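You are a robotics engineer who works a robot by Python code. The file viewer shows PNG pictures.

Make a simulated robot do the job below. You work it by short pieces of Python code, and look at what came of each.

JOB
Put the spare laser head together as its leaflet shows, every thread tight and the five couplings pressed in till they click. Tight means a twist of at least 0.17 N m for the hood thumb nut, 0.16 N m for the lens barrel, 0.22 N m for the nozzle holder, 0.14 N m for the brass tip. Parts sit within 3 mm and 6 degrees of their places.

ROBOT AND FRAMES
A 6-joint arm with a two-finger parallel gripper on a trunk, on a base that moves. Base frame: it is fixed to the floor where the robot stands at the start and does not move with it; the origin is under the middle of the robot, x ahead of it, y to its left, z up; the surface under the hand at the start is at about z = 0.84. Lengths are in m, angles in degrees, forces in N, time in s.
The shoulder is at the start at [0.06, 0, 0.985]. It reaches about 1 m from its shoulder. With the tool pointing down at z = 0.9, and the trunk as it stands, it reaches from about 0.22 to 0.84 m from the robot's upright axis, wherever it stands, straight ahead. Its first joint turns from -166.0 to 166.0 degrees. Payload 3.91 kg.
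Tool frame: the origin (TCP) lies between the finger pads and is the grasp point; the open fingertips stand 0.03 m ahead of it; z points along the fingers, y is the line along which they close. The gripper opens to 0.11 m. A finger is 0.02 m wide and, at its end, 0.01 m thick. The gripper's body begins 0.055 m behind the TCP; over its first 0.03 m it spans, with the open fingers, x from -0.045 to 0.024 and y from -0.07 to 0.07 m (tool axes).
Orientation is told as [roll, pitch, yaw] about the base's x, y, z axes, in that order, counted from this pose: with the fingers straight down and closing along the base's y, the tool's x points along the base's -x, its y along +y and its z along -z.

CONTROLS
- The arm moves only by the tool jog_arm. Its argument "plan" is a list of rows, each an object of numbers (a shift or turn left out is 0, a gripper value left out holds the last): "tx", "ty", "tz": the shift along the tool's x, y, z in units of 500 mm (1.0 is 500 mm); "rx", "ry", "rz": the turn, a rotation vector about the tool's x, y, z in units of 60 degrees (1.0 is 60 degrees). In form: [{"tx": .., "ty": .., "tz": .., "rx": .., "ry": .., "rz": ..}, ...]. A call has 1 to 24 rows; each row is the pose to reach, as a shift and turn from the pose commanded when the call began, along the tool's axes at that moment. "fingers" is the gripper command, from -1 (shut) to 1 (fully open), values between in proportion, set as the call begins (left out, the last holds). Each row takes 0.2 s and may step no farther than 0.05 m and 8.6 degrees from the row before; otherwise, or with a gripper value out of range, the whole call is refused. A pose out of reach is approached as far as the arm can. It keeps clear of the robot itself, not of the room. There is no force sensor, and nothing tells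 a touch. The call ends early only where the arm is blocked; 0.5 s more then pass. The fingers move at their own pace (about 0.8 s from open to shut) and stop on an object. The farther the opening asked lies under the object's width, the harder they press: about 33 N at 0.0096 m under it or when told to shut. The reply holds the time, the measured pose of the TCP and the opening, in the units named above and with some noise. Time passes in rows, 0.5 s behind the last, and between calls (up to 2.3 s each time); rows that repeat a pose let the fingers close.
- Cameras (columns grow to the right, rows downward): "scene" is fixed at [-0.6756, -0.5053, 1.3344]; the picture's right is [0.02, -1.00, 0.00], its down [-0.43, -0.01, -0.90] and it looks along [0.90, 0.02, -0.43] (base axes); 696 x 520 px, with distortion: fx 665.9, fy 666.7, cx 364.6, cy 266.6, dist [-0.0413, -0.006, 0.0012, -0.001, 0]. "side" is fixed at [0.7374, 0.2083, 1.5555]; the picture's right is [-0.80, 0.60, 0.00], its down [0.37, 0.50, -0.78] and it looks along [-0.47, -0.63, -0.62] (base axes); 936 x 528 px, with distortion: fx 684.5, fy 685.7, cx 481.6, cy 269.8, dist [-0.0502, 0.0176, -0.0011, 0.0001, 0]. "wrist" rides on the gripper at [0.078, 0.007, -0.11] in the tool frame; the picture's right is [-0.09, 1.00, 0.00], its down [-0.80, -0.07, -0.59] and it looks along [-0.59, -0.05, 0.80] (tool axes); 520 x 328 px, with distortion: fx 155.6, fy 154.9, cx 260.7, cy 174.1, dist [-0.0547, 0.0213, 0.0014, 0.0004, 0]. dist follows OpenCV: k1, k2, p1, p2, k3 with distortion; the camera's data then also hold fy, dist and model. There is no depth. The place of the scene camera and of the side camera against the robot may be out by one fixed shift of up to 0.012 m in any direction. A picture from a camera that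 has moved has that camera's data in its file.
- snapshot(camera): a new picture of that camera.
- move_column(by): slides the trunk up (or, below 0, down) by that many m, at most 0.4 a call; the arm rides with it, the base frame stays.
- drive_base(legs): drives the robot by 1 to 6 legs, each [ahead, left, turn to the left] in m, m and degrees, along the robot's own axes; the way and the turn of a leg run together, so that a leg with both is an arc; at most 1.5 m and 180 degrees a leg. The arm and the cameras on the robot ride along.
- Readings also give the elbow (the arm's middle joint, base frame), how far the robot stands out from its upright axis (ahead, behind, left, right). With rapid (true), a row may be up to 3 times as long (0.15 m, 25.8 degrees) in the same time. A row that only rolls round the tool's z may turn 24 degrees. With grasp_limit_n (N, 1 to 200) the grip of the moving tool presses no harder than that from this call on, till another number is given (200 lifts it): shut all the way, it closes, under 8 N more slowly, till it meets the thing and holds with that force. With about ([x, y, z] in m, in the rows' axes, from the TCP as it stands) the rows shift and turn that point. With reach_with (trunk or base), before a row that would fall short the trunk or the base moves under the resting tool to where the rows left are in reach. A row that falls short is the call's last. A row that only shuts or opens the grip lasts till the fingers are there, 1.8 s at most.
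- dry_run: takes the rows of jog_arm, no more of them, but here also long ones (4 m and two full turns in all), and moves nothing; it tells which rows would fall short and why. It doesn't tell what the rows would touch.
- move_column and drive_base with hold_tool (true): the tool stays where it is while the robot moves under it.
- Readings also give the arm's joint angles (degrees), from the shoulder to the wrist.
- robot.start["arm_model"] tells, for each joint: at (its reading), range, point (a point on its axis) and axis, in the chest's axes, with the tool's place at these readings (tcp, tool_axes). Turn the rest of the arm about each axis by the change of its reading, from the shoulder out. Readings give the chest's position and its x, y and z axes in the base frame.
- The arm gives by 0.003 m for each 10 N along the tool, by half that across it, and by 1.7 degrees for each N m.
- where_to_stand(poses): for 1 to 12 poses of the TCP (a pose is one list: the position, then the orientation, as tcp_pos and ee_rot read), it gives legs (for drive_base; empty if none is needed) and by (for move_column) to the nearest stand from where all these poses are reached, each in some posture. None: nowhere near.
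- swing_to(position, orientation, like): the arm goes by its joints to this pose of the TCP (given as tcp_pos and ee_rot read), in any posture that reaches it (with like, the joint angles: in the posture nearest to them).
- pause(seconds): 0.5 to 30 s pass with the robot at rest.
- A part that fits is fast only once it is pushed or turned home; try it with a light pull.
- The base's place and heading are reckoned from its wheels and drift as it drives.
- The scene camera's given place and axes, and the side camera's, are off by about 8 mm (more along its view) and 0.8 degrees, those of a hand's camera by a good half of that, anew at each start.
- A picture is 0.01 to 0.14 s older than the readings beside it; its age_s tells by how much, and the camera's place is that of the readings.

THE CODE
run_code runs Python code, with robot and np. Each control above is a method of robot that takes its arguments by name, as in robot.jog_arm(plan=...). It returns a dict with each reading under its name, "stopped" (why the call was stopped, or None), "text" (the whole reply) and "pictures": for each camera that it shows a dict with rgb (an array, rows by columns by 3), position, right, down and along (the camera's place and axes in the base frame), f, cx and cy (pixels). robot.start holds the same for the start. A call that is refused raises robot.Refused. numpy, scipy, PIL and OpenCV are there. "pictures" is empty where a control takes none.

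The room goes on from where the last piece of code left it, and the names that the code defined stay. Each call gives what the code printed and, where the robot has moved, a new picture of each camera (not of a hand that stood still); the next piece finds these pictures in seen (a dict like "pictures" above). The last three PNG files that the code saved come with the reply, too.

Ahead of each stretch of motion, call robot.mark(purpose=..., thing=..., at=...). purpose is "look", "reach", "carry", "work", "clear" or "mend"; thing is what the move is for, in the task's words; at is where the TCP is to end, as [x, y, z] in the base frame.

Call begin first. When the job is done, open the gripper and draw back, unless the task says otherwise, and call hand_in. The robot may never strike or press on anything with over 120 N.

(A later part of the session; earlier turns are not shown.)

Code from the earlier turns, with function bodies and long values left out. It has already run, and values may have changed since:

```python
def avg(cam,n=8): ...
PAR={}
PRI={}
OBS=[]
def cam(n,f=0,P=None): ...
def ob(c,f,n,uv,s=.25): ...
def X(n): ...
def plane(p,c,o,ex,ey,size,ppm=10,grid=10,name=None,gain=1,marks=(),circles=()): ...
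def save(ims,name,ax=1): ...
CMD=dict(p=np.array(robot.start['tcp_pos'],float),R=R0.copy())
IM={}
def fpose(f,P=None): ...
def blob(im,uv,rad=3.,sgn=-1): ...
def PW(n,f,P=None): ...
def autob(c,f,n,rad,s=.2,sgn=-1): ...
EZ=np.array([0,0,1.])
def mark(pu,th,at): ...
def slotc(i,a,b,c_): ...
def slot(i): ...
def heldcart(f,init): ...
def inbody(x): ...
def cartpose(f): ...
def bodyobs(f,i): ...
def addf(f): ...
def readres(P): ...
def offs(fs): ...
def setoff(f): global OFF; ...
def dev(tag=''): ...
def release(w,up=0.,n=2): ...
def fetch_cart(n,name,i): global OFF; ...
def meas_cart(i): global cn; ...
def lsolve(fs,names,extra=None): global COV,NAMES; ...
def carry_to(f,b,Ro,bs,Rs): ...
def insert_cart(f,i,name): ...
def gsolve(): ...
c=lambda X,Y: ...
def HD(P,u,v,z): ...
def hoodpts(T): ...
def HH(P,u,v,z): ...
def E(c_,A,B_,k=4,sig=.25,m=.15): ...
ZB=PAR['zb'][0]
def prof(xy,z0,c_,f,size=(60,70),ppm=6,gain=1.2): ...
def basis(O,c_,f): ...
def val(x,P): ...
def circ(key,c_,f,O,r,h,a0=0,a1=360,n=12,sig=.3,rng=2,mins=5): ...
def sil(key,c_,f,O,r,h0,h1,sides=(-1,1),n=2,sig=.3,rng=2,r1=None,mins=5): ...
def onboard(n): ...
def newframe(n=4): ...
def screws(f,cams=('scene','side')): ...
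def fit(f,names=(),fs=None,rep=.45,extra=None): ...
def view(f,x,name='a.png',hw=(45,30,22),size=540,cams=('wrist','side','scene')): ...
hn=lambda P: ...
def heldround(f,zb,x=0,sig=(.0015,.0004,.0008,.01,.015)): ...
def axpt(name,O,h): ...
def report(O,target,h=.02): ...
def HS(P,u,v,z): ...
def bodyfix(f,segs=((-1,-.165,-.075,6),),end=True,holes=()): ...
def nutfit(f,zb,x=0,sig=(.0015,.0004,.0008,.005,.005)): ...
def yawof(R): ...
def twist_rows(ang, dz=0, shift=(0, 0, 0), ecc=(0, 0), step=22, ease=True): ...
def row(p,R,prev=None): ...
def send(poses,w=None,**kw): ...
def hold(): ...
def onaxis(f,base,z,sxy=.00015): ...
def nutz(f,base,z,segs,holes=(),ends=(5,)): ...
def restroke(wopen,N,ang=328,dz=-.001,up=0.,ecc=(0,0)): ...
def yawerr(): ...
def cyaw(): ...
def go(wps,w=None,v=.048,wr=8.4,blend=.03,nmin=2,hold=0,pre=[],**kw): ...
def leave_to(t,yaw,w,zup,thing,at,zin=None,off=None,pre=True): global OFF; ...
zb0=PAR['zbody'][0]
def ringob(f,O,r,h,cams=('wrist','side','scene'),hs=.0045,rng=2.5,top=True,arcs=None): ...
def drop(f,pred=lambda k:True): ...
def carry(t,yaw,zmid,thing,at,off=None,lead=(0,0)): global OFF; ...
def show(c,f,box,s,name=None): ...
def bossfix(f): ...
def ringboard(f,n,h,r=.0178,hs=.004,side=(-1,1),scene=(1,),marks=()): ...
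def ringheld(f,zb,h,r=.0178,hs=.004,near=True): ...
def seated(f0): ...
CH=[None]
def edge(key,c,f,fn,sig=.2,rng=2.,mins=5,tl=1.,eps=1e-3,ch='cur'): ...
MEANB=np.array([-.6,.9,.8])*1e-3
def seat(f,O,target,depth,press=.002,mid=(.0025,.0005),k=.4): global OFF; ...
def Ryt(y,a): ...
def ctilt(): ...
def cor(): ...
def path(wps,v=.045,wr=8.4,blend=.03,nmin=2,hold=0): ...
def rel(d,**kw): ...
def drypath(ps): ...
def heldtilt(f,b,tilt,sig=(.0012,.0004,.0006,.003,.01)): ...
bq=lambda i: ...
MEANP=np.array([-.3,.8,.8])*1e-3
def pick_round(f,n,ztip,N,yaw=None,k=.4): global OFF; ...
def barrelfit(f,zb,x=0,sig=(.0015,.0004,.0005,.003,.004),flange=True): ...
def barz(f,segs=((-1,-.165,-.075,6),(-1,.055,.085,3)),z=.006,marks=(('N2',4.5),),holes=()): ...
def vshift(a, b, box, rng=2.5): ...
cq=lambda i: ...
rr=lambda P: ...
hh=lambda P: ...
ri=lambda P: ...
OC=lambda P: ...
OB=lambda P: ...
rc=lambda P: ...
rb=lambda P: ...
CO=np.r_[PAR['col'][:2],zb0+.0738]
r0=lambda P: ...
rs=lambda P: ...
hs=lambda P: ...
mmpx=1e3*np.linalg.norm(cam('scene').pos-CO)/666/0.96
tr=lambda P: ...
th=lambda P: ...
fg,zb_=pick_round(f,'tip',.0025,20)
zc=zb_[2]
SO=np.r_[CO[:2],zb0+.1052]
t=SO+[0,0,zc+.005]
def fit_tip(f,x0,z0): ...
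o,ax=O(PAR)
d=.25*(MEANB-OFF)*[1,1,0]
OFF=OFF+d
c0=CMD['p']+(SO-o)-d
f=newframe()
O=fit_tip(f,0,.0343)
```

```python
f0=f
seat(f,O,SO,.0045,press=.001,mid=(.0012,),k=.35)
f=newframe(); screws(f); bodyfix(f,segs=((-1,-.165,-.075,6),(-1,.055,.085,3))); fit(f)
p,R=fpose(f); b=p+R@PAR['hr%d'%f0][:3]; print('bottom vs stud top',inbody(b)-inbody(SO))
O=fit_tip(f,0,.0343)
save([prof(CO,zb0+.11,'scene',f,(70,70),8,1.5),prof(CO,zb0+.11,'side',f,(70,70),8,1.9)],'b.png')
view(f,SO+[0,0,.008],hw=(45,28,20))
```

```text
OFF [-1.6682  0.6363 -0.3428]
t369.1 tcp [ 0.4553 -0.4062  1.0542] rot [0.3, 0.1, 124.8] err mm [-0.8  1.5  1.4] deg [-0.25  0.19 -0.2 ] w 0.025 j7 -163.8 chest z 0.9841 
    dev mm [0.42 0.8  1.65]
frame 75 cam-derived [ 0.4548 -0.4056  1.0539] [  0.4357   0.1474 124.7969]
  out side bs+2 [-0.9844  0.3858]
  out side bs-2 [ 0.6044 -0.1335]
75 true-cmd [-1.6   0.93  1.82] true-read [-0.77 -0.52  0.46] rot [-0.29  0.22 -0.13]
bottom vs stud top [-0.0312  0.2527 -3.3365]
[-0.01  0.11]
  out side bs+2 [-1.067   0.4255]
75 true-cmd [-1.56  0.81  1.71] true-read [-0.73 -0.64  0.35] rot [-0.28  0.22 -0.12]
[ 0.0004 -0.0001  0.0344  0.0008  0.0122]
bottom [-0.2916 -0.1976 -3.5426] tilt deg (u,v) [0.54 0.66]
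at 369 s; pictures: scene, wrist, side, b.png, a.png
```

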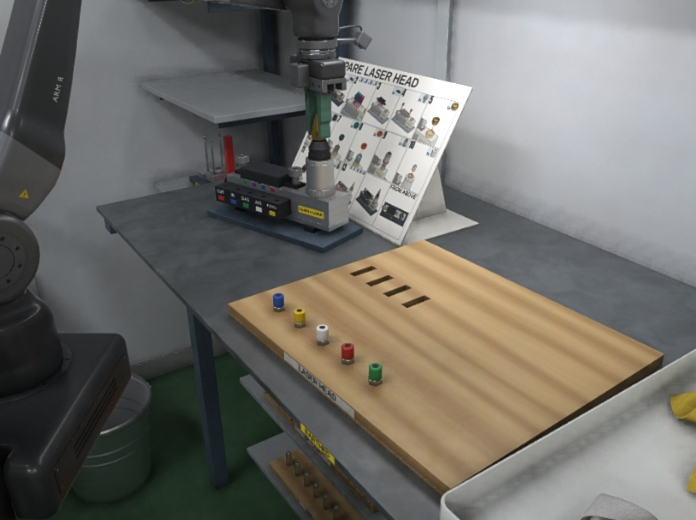

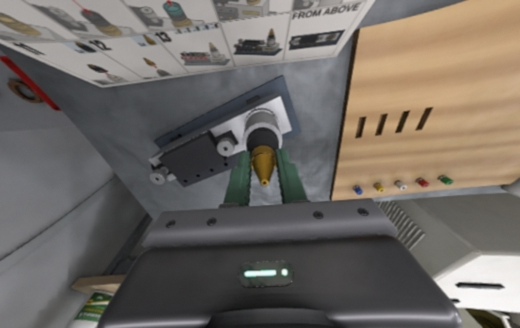

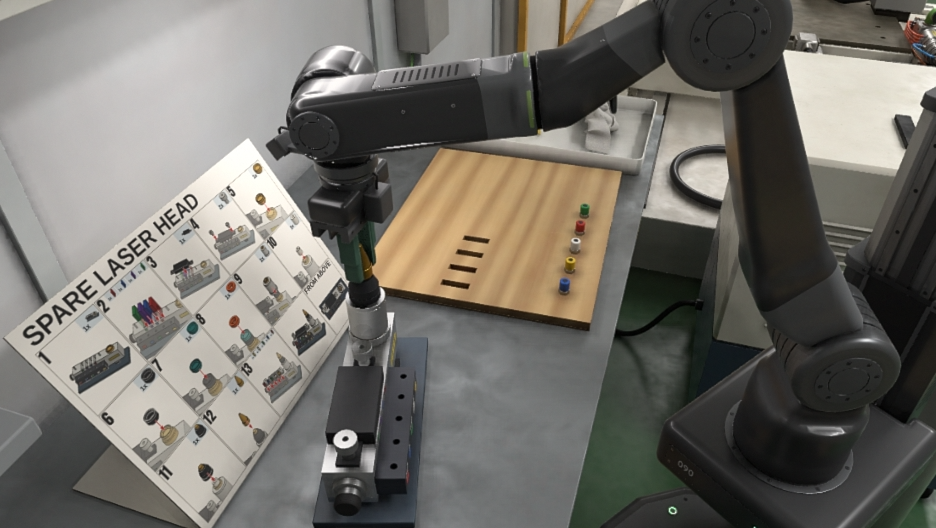

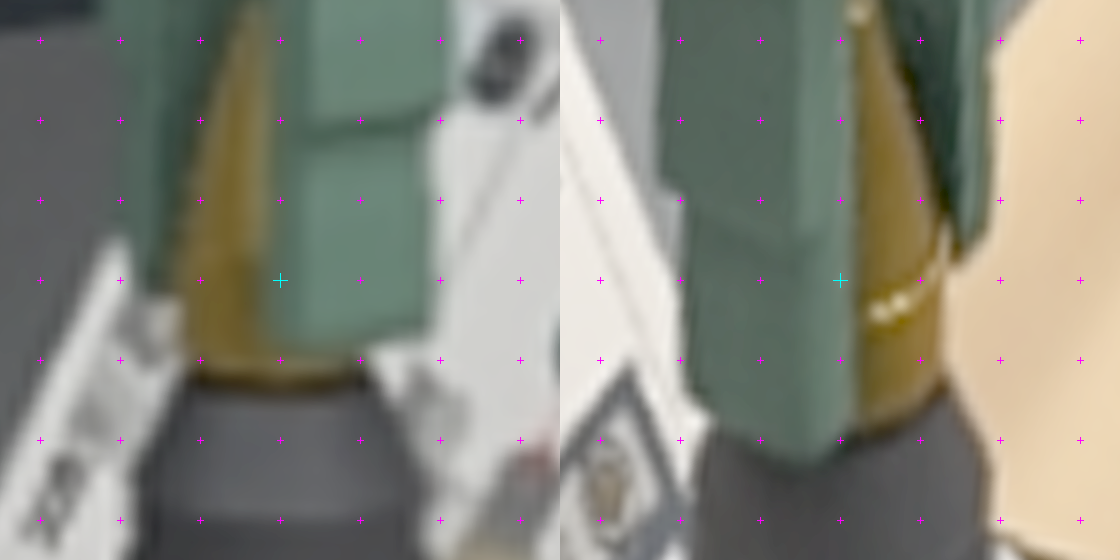

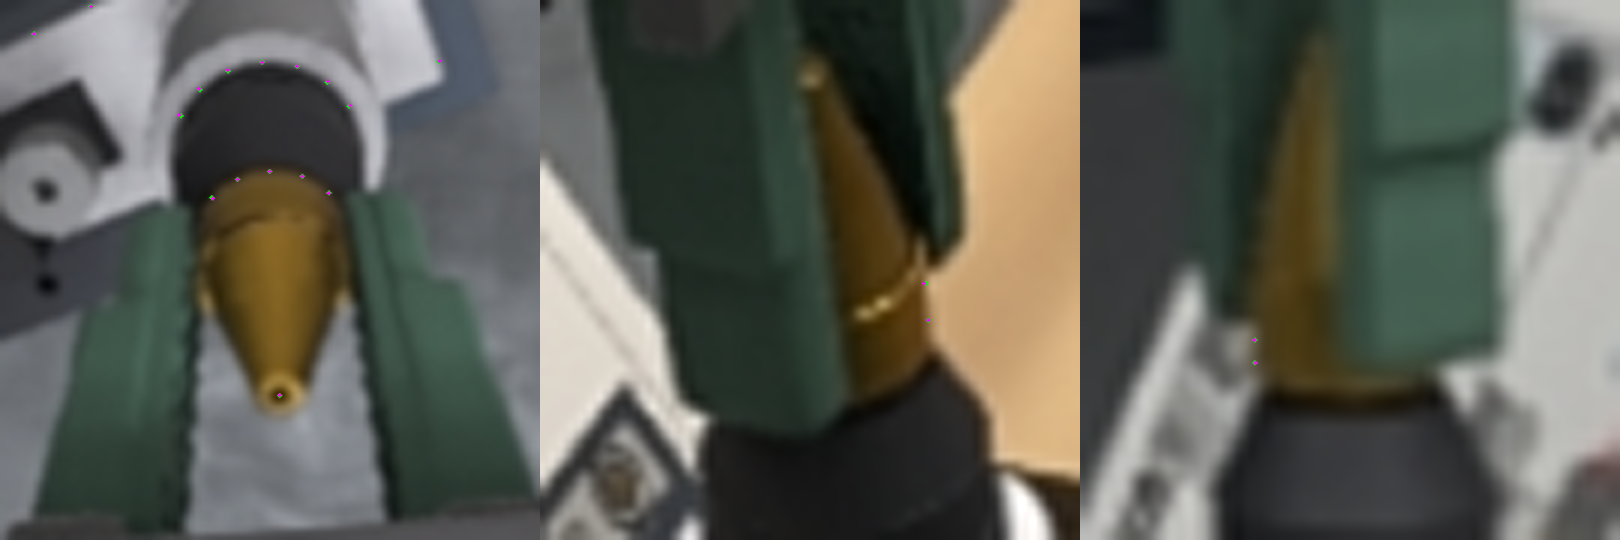

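```python
mark('work','brass tip',SO+[0,0,zc-.0075])
send(twist_rows(328,-.0006,step=23)); dev(); yawerr()
f=newframe(); screws(f); fit(f)
u=np.round(cam('scene').proj(SO+[0,0,.005])).astype(int); print(u)
save([prof(CO,zb0+.12,'scene',f,(70,70),8,1.5),prof(CO,zb0+.12,'side',f,(70,70),8,1.6)],'b.png')
sB=avg('scene',6)
```

```text
t372.7 tcp [ 0.4534 -0.4067  1.0549] rot [-0.1, 0.1, 156.9] err mm [-2.7  1.   2.7] deg [ 0.05 -0.13 -0.1 ] w 0.0251 j7 163.9 chest z 0.9839 
    dev mm [-0.84  0.65  2.33]
   yaw lag -0.15 -0.10 joints [39.3, 36.0, 0.0, 62.4, 0.2, 81.6, 163.9]
frame 76 cam-derived [ 0.454  -0.4056  1.0533] [ -0.1554   0.1622 156.8058]
76 true-cmd [-2.25  0.83  1.75] true-read [ 0.48 -0.12 -0.91] rot [ 0.14 -0.19 -0.13]
[319 133]
at 373 s; pictures: scene, wrist, side, b.png
```

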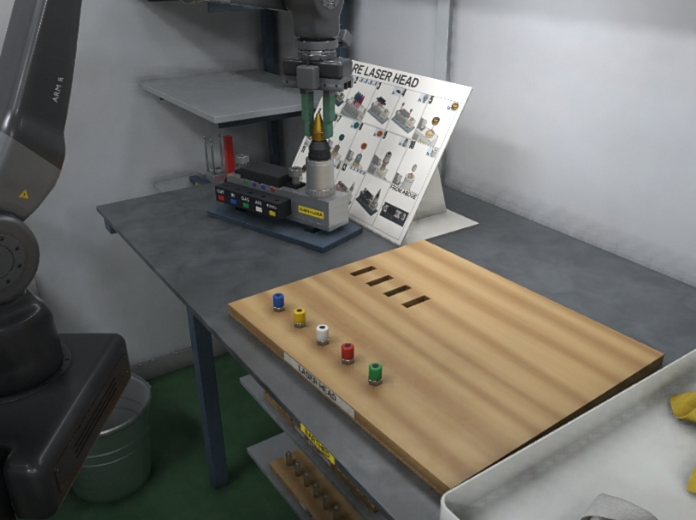

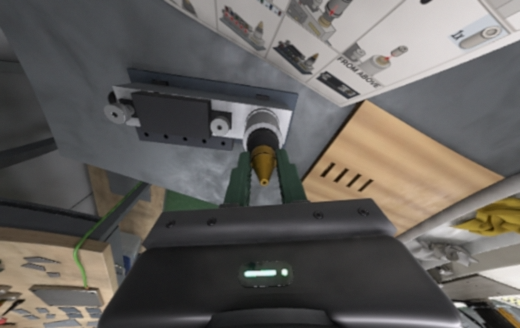

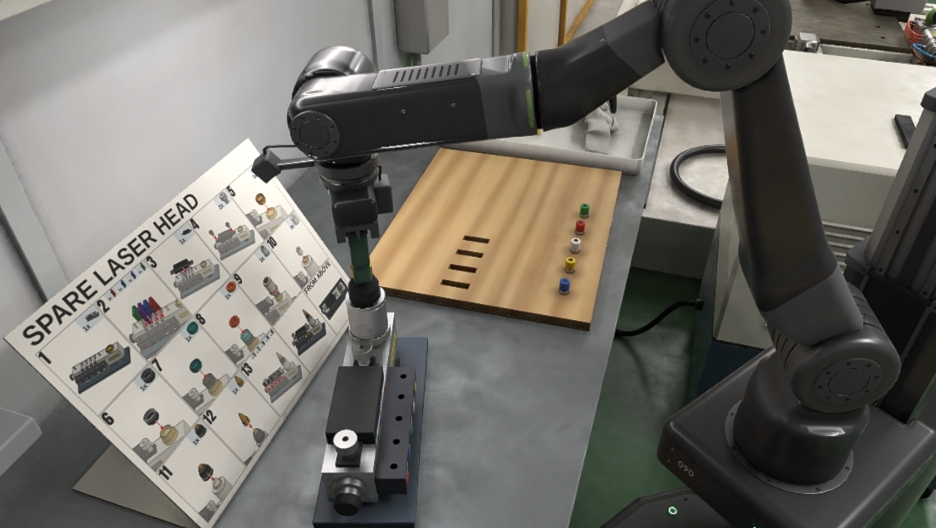

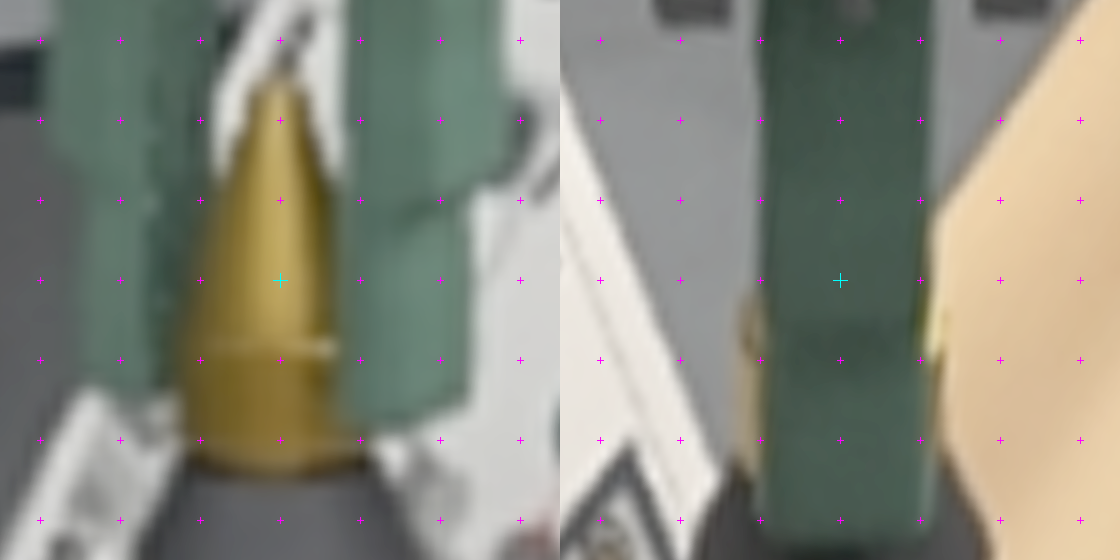

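```python
box=(315,111,323,136)
adv=[]
for k in range(2):
    sA=sB
    restroke(.040,21,328,-.0008,up=.0005 if k==0 else 0); lag=yawerr()
    sB=avg('scene',6); s,c_=vshift(sA,sB,box); print('advance mm',s*mmpx,c_); adv.append(s*mmpx)
    f=newframe(); screws(f); fit(f)
    if lag>.45 or s*mmpx<.4: break
save([prof(CO,zb0+.12,'scene',ff,(60,70),8,1.5) for ff in range(76,f+1)],'b.png')
```

```text
t376.8 tcp [ 0.4552 -0.4069  1.0527] rot [0.1, -0.2, 125.1] err mm [-0.9  0.8 -0. ] deg [0.11 0.2  0.1 ] w 0.0399 j7 -164.3 chest z 0.984 
t381.6 tcp [ 0.4553 -0.4071  1.0522] rot [-0.1, -0.1, 156.7] err mm [-0.8  0.6  0.3] deg [ 0.13  0.05 -0.3 ] w 0.0252 j7 163.9 chest z 0.984 
    dev mm [0.16 0.86 0.23]
   yaw lag -0.13 -0.30 joints [39.3, 36.2, 0.0, 62.5, 0.1, 81.4, 163.9]
advance mm 0.7827230644320874 0.98295194
frame 77 cam-derived [ 0.4541 -0.4048  1.0512] [ -0.0712  -0.0736 156.8235]
77 true-cmd [-1.1   0.81 -0.37] true-read [-0.27  0.26 -0.63] rot [ 0.18  0.03 -0.19]
t385.9 tcp [ 0.4552 -0.406   1.0524] rot [0.2, -0.1, 125.1] err mm [-0.9  1.7  0.5] deg [-0.03  0.22  0.1 ] w 0.0402 j7 -164.3 chest z 0.984 
t390.5 tcp [ 0.4553 -0.4076  1.051 ] rot [-0.2, 0.0, 156.9] err mm [-0.8  0.1 -0.1] deg [ 0.18 -0.08 -0.1 ] w 0.0252 j7 163.8 chest z 0.984 
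    dev mm [ 0.87  0.37 -0.31]
   yaw lag -0.09 -0.10 joints [39.3, 36.2, 0.0, 62.7, 0.2, 81.1, 163.8]
advance mm 0.6336329569212144 0.9844194
frame 78 cam-derived [ 0.4555 -0.4053  1.0497] [ -0.0106   0.2094 156.8636]
78 true-cmd [-0.55  0.86 -0.99] true-read [ 0.28  0.81 -0.84] rot [ 0.09 -0.16 -0.09]
at 390 s; pictures: scene, wrist, side, b.png
```

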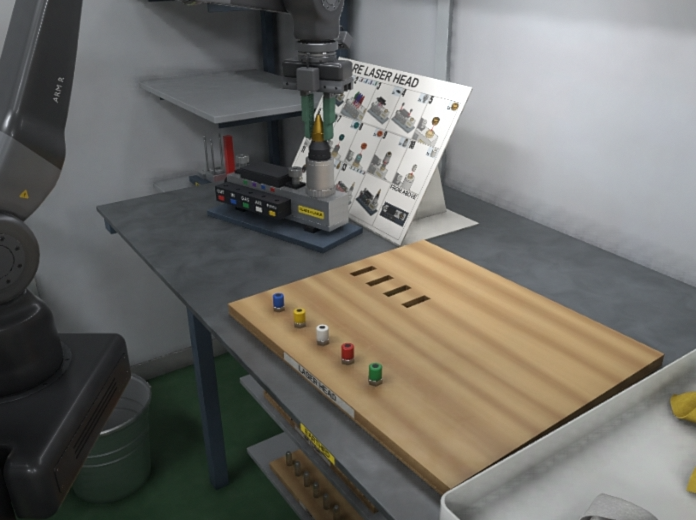

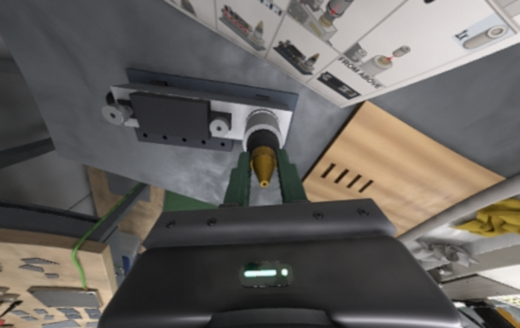

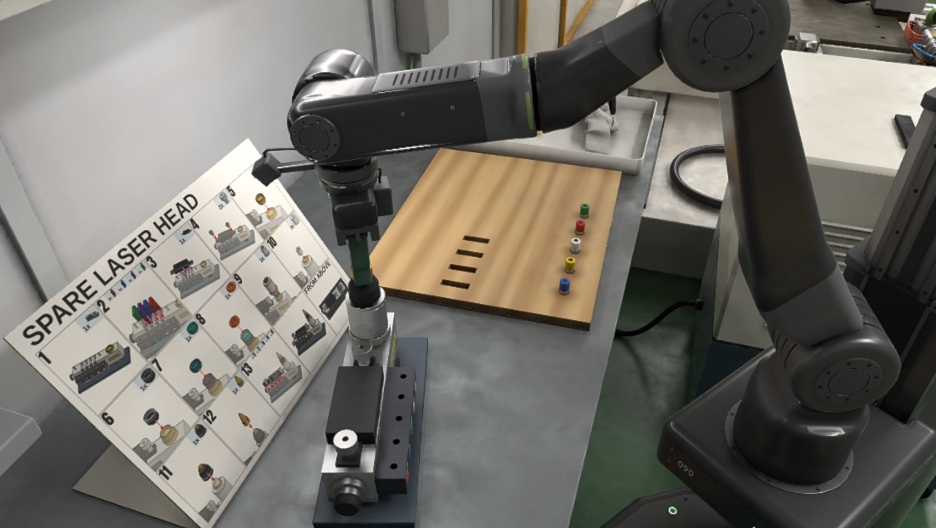

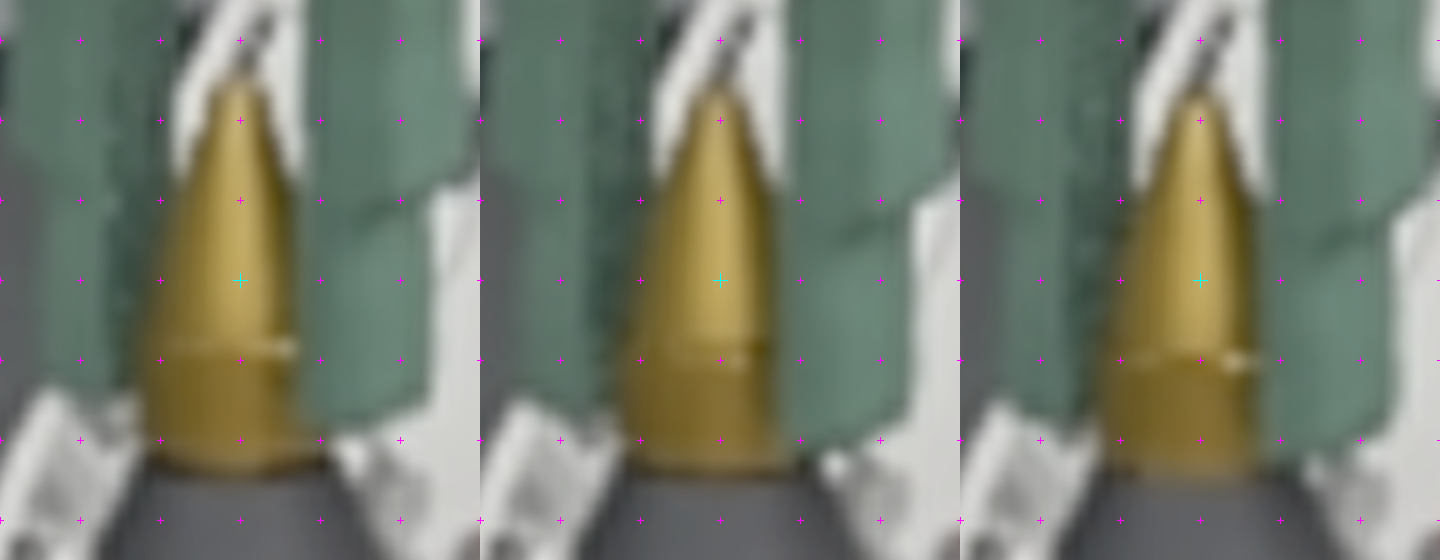

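```python
f1=f
for k in range(2):
    sA=sB
    restroke(.040,24,328,-.0005,up=.0002); lag=yawerr()
    sB=avg('scene',6); s,c_=vshift(sA,sB,box); print('advance mm',s*mmpx,c_); adv.append(s*mmpx)
    f=newframe(); screws(f); fit(f)
    if lag>.35 or s*mmpx<.45: break
save([prof(CO,zb0+.12,'scene',ff,(60,70),8,1.5) for ff in range(f1,f+1)],'b.png')
```

```text
t394.4 tcp [ 0.4558 -0.4081  1.0515] rot [0.0, -0.2, 125.0] err mm [-0.3 -0.4  0.2] deg [0.16 0.11 0.  ] w 0.0406 j7 -164.2 chest z 0.984 
t399.4 tcp [ 0.4553 -0.4076  1.0513] rot [-0.1, -0.1, 157.0] err mm [-0.8  0.1  0.5] deg [ 0.13  0.05 -0.  ] w 0.0251 j7 163.8 chest z 0.984 
    dev mm [ 0.6   0.37 -0.11]
   yaw lag 0.06 -0.00 joints [39.2, 36.2, 0.0, 62.6, 0.0, 81.3, 163.8]
advance mm 0.26090768814403187 0.99015254
frame 79 cam-derived [ 0.455  -0.4053  1.0492] [  0.0109  -0.0877 157.015 ]
79 true-cmd [-0.72  0.92 -0.36] true-read [ 0.11  0.87 -0.82] rot [0.12 0.06 0.04]
at 399 s; pictures: scene, wrist, side, b.png
```

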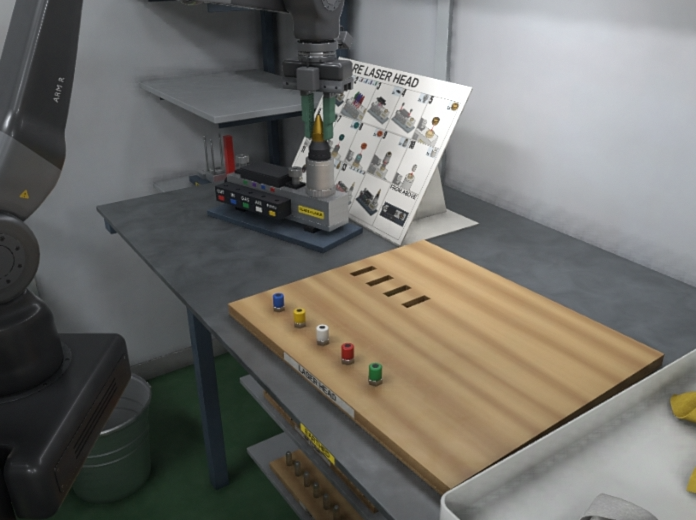

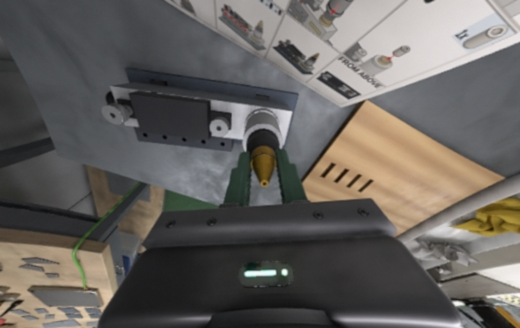

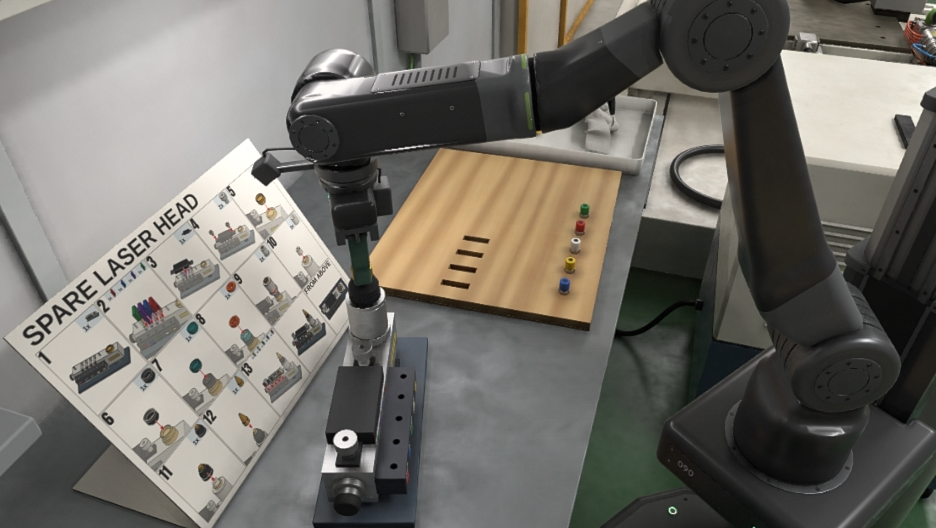

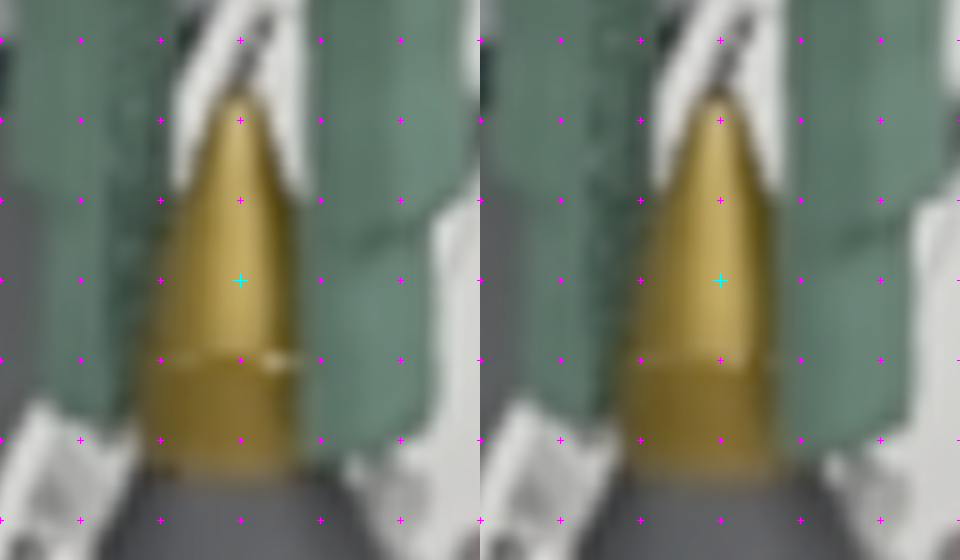

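```python
sA=sB
send(hold()+twist_rows(-205,0,step=23.5),.040); yawerr()
send(hold()+twist_rows(12,0,step=6,ease=False),0,grasp_limit_n=30); dev(); lag=yawerr()
for k in range(2):
    if lag>.6: break
    send(twist_rows(8,0,step=4,ease=False)); dev(); lag=yawerr()
f=newframe(); screws(f); fit(f)
sB=avg('scene',6); s,c_=vshift(sA,sB,box); print('advance mm',s*mmpx,c_)
save([prof(CO,zb0+.12,'scene',ff,(60,70),8,1.5) for ff in (f-1,f)],'b.png')
```

```text
t402.5 tcp [ 0.4552 -0.408   1.0515] rot [0.1, -0.2, 2.2] err mm [-0.9 -0.3  0.7] deg [ 0.11 -0.2   0.2 ] w 0.04 j7 -41.6 chest z 0.984 
   yaw lag 0.16 0.20 joints [39.3, 36.1, 0.0, 62.6, 0.2, 81.1, -41.6]
t404.2 tcp [ 0.4555 -0.4079  1.0524] rot [0.0, 0.0, -9.7] err mm [-0.6 -0.2  1.6] deg [0.  0.  0.3] w 0.0254 j7 -29.5 chest z 0.984 
    dev mm [ 0.58 -0.36  1.1 ]
   yaw lag 0.46 0.30 joints [39.2, 36.1, 0.0, 62.6, 0.0, 81.2, -29.5]
t404.9 tcp [ 0.4554 -0.408   1.0525] rot [0.0, 0.2, -17.9] err mm [-0.7 -0.3  1.7] deg [0.06 0.19 0.1 ] w 0.025 j7 -21.4 chest z 0.984 
    dev mm [-0.6  0.3  1.3]
   yaw lag 0.26 0.10 joints [39.2, 36.2, 0.0, 62.5, 0.0, 81.4, -21.4]
t405.6 tcp [ 0.4552 -0.408   1.0525] rot [0.1, 0.2, -26.1] err mm [-0.9 -0.3  1.7] deg [ 0.18  0.14 -0.1 ] w 0.0244 j7 -13.1 chest z 0.984 
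    dev mm [0.5  0.36 1.22]
   yaw lag -0.03 -0.10 joints [39.2, 36.3, 0.0, 62.4, 0.0, 81.6, -13.1]
frame 80 cam-derived [ 0.456  -0.4054  1.0507] [  0.2489   0.2804 -26.0779]
80 true-cmd [-0.93  0.74  0.3 ] true-read [-0.01  1.08 -1.36] rot [ 0.22  0.15 -0.06]
advance mm -0.11181758063315062 0.963065
at 406 s; pictures: scene, wrist, side, b.png
```

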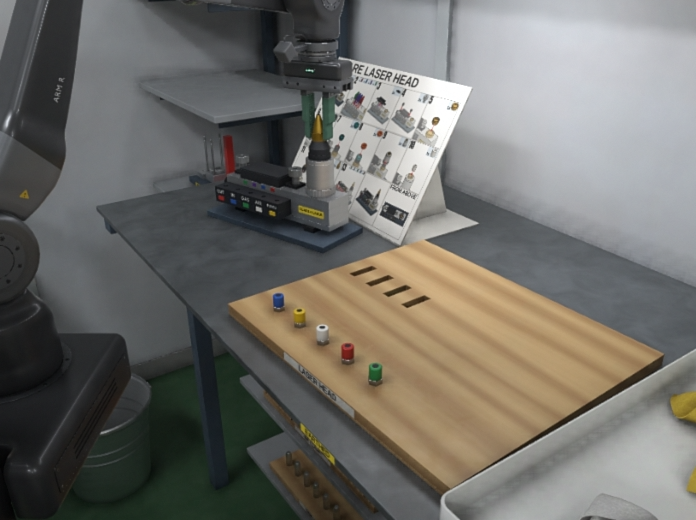

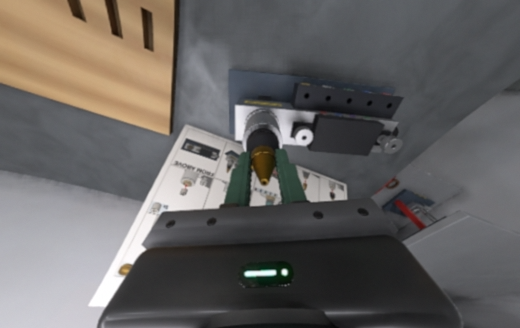

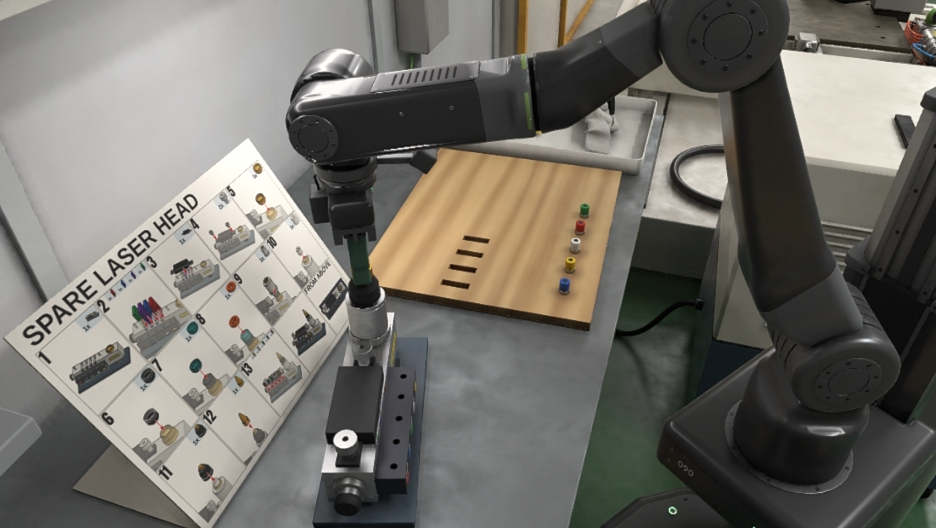

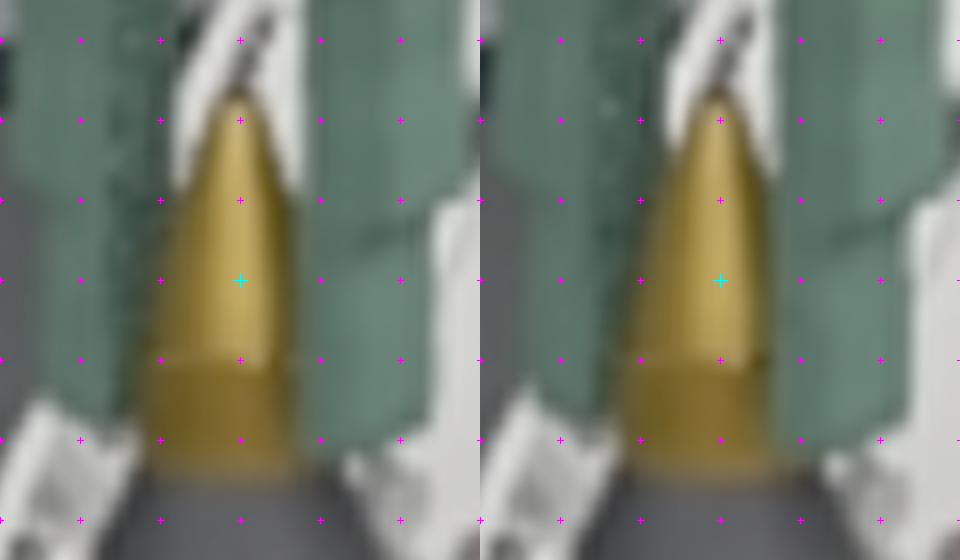

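```python
send(twist_rows(6,0,step=3,ease=False)); dev(); lag=yawerr()
if lag<.55:
    send(twist_rows(5,0,step=3,ease=False)); dev(); lag=yawerr()
```

```text
t406.2 tcp [ 0.4555 -0.4083  1.0525] rot [0.2, 0.1, -30.9] err mm [-0.6 -0.6  1.7] deg [ 0.22 -0.02  1.1 ] w 0.0244 j7 -8.4 chest z 0.984 
    dev mm [ 0.22 -0.13  1.01]
   yaw lag 1.11 1.10 joints [39.3, 36.3, 0.0, 62.4, 0.2, 81.4, -8.4]
at 406 s; pictures: scene, wrist, side
```

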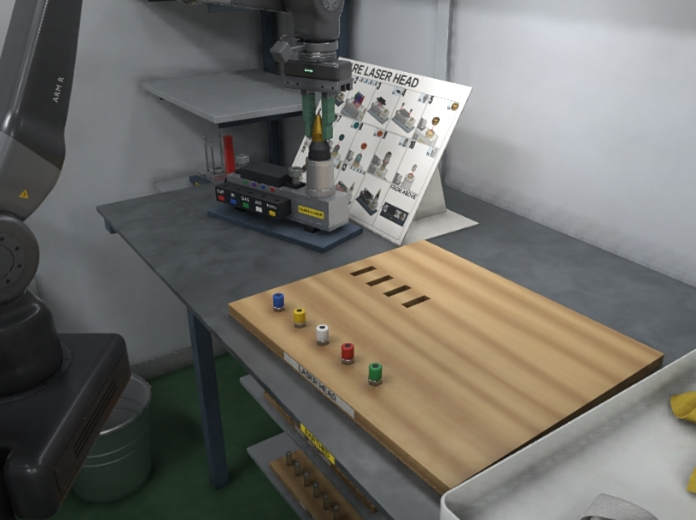

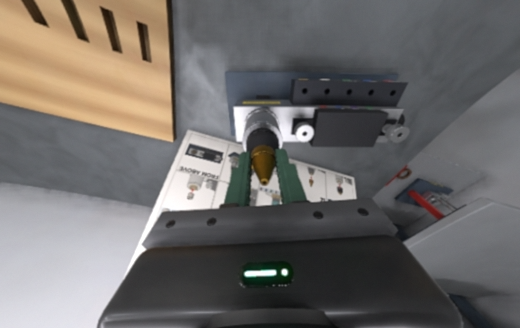

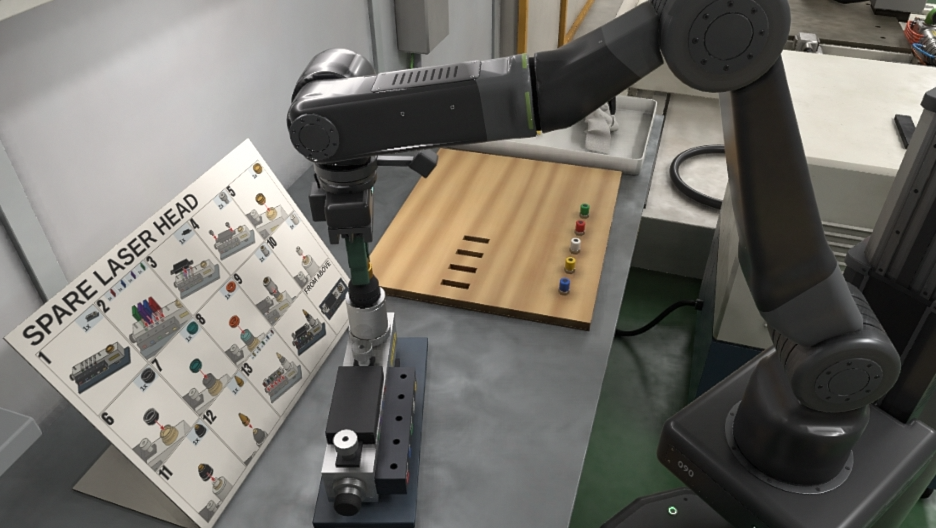

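```python
for h in ['h_y','h_w','h_g','h_b','h_r']: print(h,X(h),inbody(X(h)))
print(PAR['bdim'], inbody(CO))
ims=[]
p,R=fpose(60); ims.append(plane(IM[60]['side'],cam('side',60),p+R@[.024,0,-.05],R[:,1]*-1,-R[:,2],(170,170),3.2,10,None,1.6))
p,R=fpose(71); ims.append(plane(IM[71]['side'],cam('side',71),p+R@[-.024,0,-.05],R[:,1],-R[:,2],(170,170),3.2,10,None,1.6))
p,R=fpose(80); ims.append(plane(IM[80]['side'],cam('side',80),p+R@[0,.055,-.05],R[:,0],-R[:,2],(170,170),3.2,10,None,1.6))
save(ims,'b.png')
print(R[:,1],(cam('side').pos-p))
```

```text
h_y [ 0.4539 -0.3269  0.9049] [-65.7116  48.0185 -13.5595]
h_w [ 0.4738 -0.2995  0.9049] [-31.8461  48.0227 -13.5595]
h_g [ 0.4939 -0.272   0.9049] [  2.1843  48.0477 -13.5595]
h_b [ 0.5139 -0.2444  0.9049] [ 36.3275  48.0767 -13.5595]
h_r [ 0.5338 -0.217   0.9049] [ 70.2243  48.19   -13.5595]
[ 0.024   0.0127  0.0446  0.0282  0.088  -0.1723] [-129.8778    0.1923   73.8   ]
[0.4393 0.8983 0.0024] [0.2759 0.619  0.4945]
at 406 s; pictures: b.png
```

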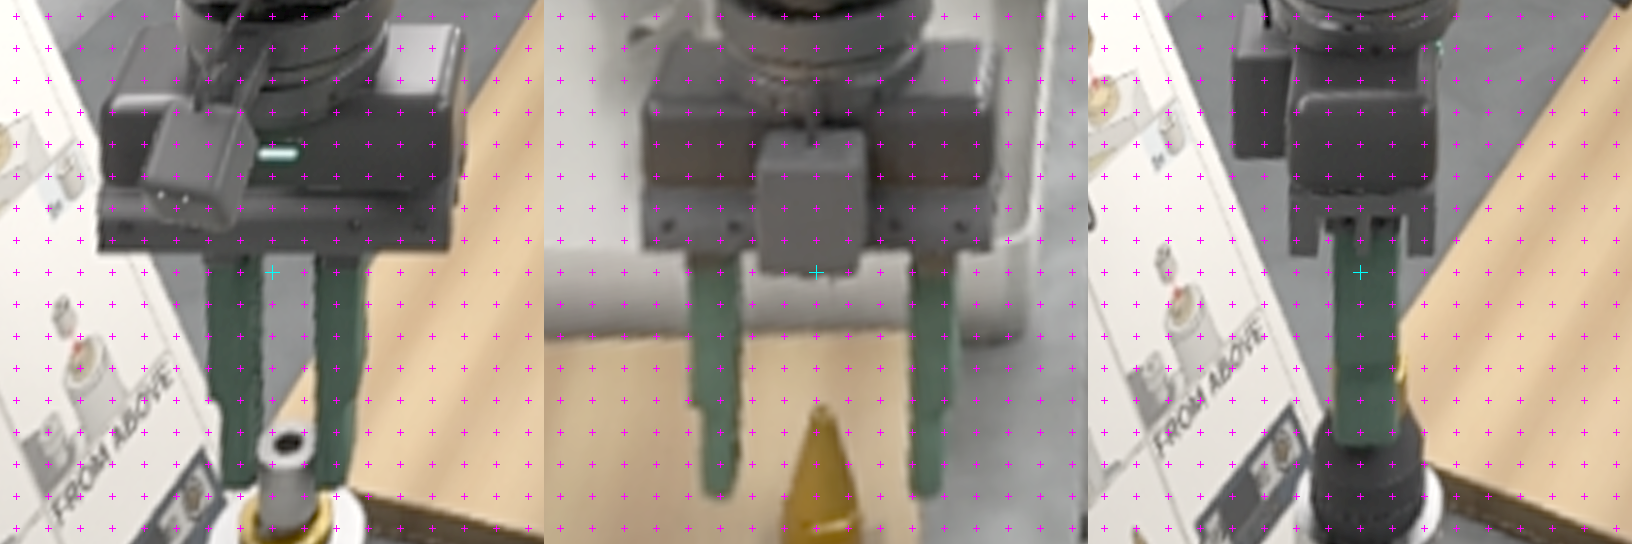

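```python
t=np.r_[X('cyellow')[:2],ZB+.055]
leave_to(t,-44,.040,1.108,'yellow coupling',np.r_[X('cyellow')[:2],ZB+.039],off=MEANP.copy(),zin=t[2]+.04)
f=newframe(); screws(f); fit(f)
view(f,np.r_[X('cyellow')[:2],ZB+.012],hw=(40,24,28))
save([prof(CO,zb0+.10,'scene',f,(70,100),7,1.3),prof(CO,zb0+.10,'side',f,(70,100),7,1.3)],'b.png')
```

```text
t410.3 tcp [ 0.0931 -0.4021  0.9116] rot [0.0, -0.1, -43.9] err mm [-2.2  1.6 -0.2] deg [-0.07 -0.07  0.1 ] w 0.04 j7 -32.0 chest z 0.984 
    dev mm [-2.83  1.33 -1.44]
frame 81 cam-derived [ 0.0917 -0.4014  0.9105] [  0.1036  -0.0652 -43.9644]
81 true-cmd [-2.7   0.74 -0.36] true-read [-0.49 -0.87 -0.16] rot [-0.04 -0.07  0.09]
at 410 s; pictures: scene, wrist, side, a.png, b.png
```

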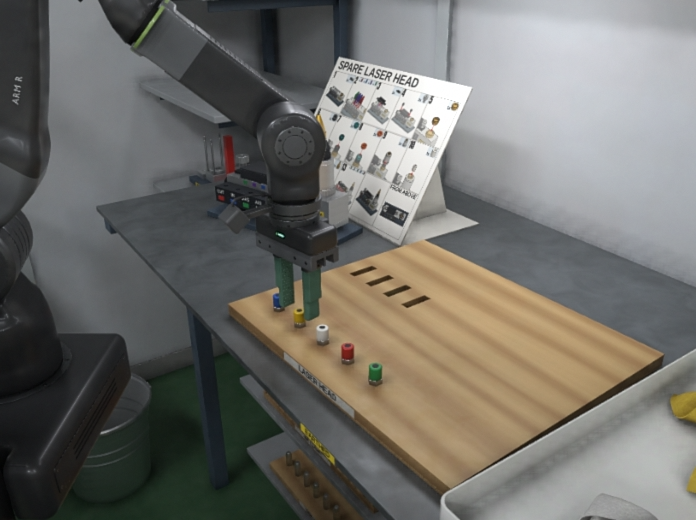

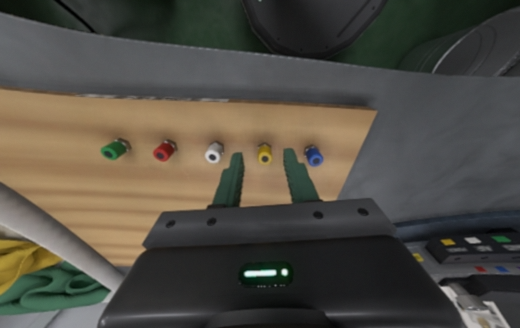

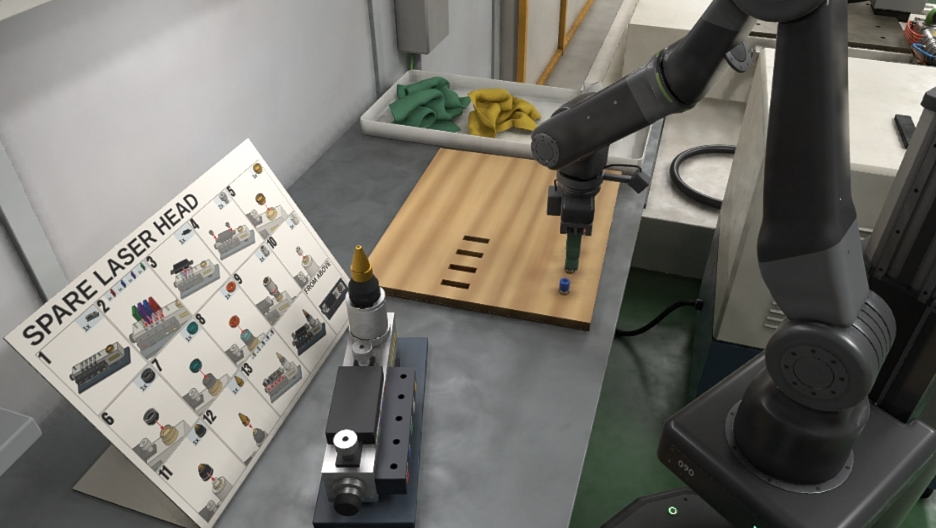

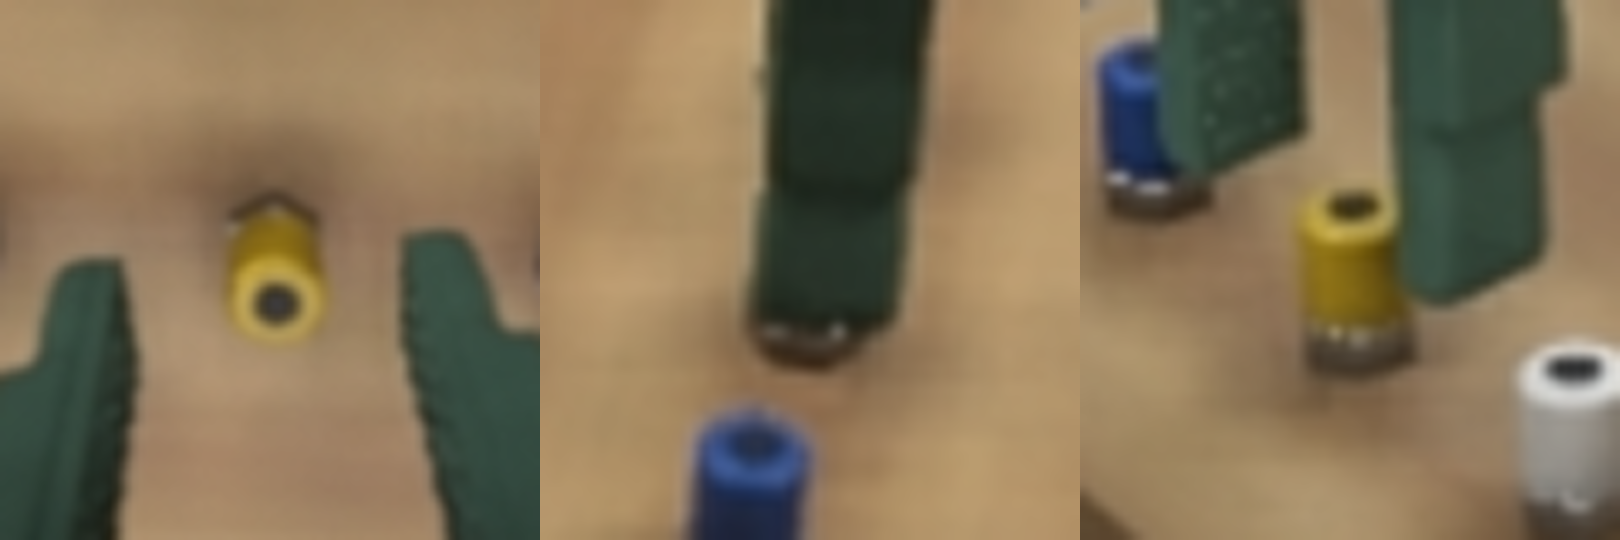

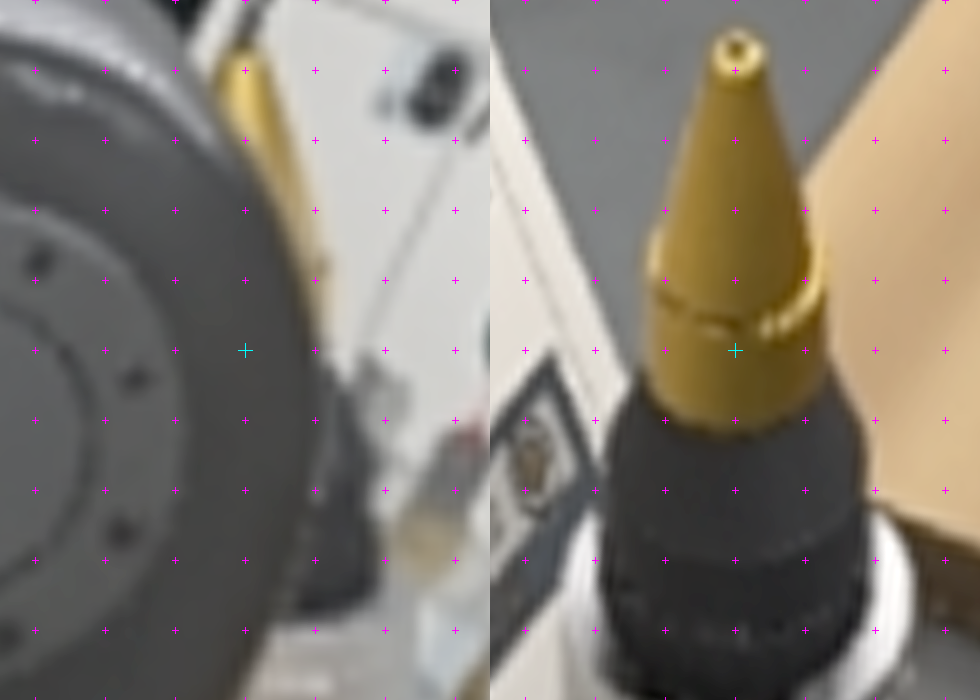

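```python
CN=['cyellow','cwhite','cgreen','cblue','cred']
for n in CN: print(n,PAR[n],PRI.get(n),[ (o[0],o[1]) for o in OBS if o[2]==n])
def darkblob(c_,f,n,rad,s):
    # dark hole in a coloured top: use the brightest channel
    u0=cam(c_,f).proj(PW(n,f)); im=IM[f][c_]['rgb']; g=im.max(2,keepdims=True)
    u=blob(g,u0,rad); OBS[:]=[o for o in OBS if o[:3]!=(c_,f,n)]; ob(c_,f,n,u,s); return np.round(u-u0,2)
OBS[:]=[o for o in OBS if o[2] not in CN]
for n in CN:
    print(n,'scene',darkblob('scene',80,n,2.6,.3),'side',darkblob('side',80,n,2.3,.3),'wrist',darkblob('wrist',f,n,3.6,.2 if n=='cyellow' else .4))
fit(f,CN,fs=[80,f])
for n in CN: print(n,PAR[n])
save([view(f,X(n),None,hw=(14,10,10),size=300,cams=('wrist',)) for n in CN],'a.png')
save([view(80,X(n),None,hw=(14,10,14),size=300,cams=('side','scene')) for n in CN[:3]],'b.png')
```

```text
cyellow [ 0.095  -0.4029] (array([ 0.1074, -0.3974]), array([0.5, 0.5])) [('side', 0), ('scene', 0), ('wrist', 1), ('wrist', 2), ('wrist', 42), ('wrist', 43)]
cwhite [ 0.0519 -0.437 ] (array([ 0.0646, -0.4316]), array([0.5, 0.5])) [('side', 0), ('scene', 0), ('wrist', 1), ('wrist', 14), ('wrist', 42), ('wrist', 43)]
cgreen [-0.034  -0.5052] (array([-0.0215, -0.5004]), array([0.5, 0.5])) [('side', 0), ('scene', 0), ('wrist', 9), ('wrist', 34)]
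cblue [ 0.1381 -0.3689] (array([ 0.1505, -0.363 ]), array([0.5, 0.5])) [('side', 0), ('scene', 0), ('wrist', 0), ('wrist', 1), ('wrist', 38)]
cred [ 0.009  -0.4711] (array([ 0.0215, -0.4659]), array([0.5, 0.5])) [('side', 0), ('scene', 0), ('wrist', 14), ('wrist', 34)]
cyellow scene [-0.2  0.1] side [ 0.09 -0.04] wrist [-0.32 -0.5 ]
cwhite scene [-0.16  0.08] side [ 0.06 -0.03] wrist [-0.34 -0.27]
cgreen scene [-0.09  0.28] side [-0.2  -0.47] wrist [0.27 0.22]
cblue scene [-0.25 -0.38] side [ 0.  -0.1] wrist [-0.2  -0.64]
cred scene [-0.15 -0.08] side [ 0.07 -0.29] wrist [-0.26 -0.11]
81 true-cmd [-2.58  0.74 -0.32] true-read [-0.37 -0.87 -0.11] rot [-0.04 -0.08  0.08]
cyellow [ 0.0946 -0.4027]
cwhite [ 0.0517 -0.4369]
cgreen [-0.0339 -0.5053]
cblue [ 0.1379 -0.3687]
cred [ 0.0089 -0.471 ]
at 410 s; pictures: a.png, b.png
```

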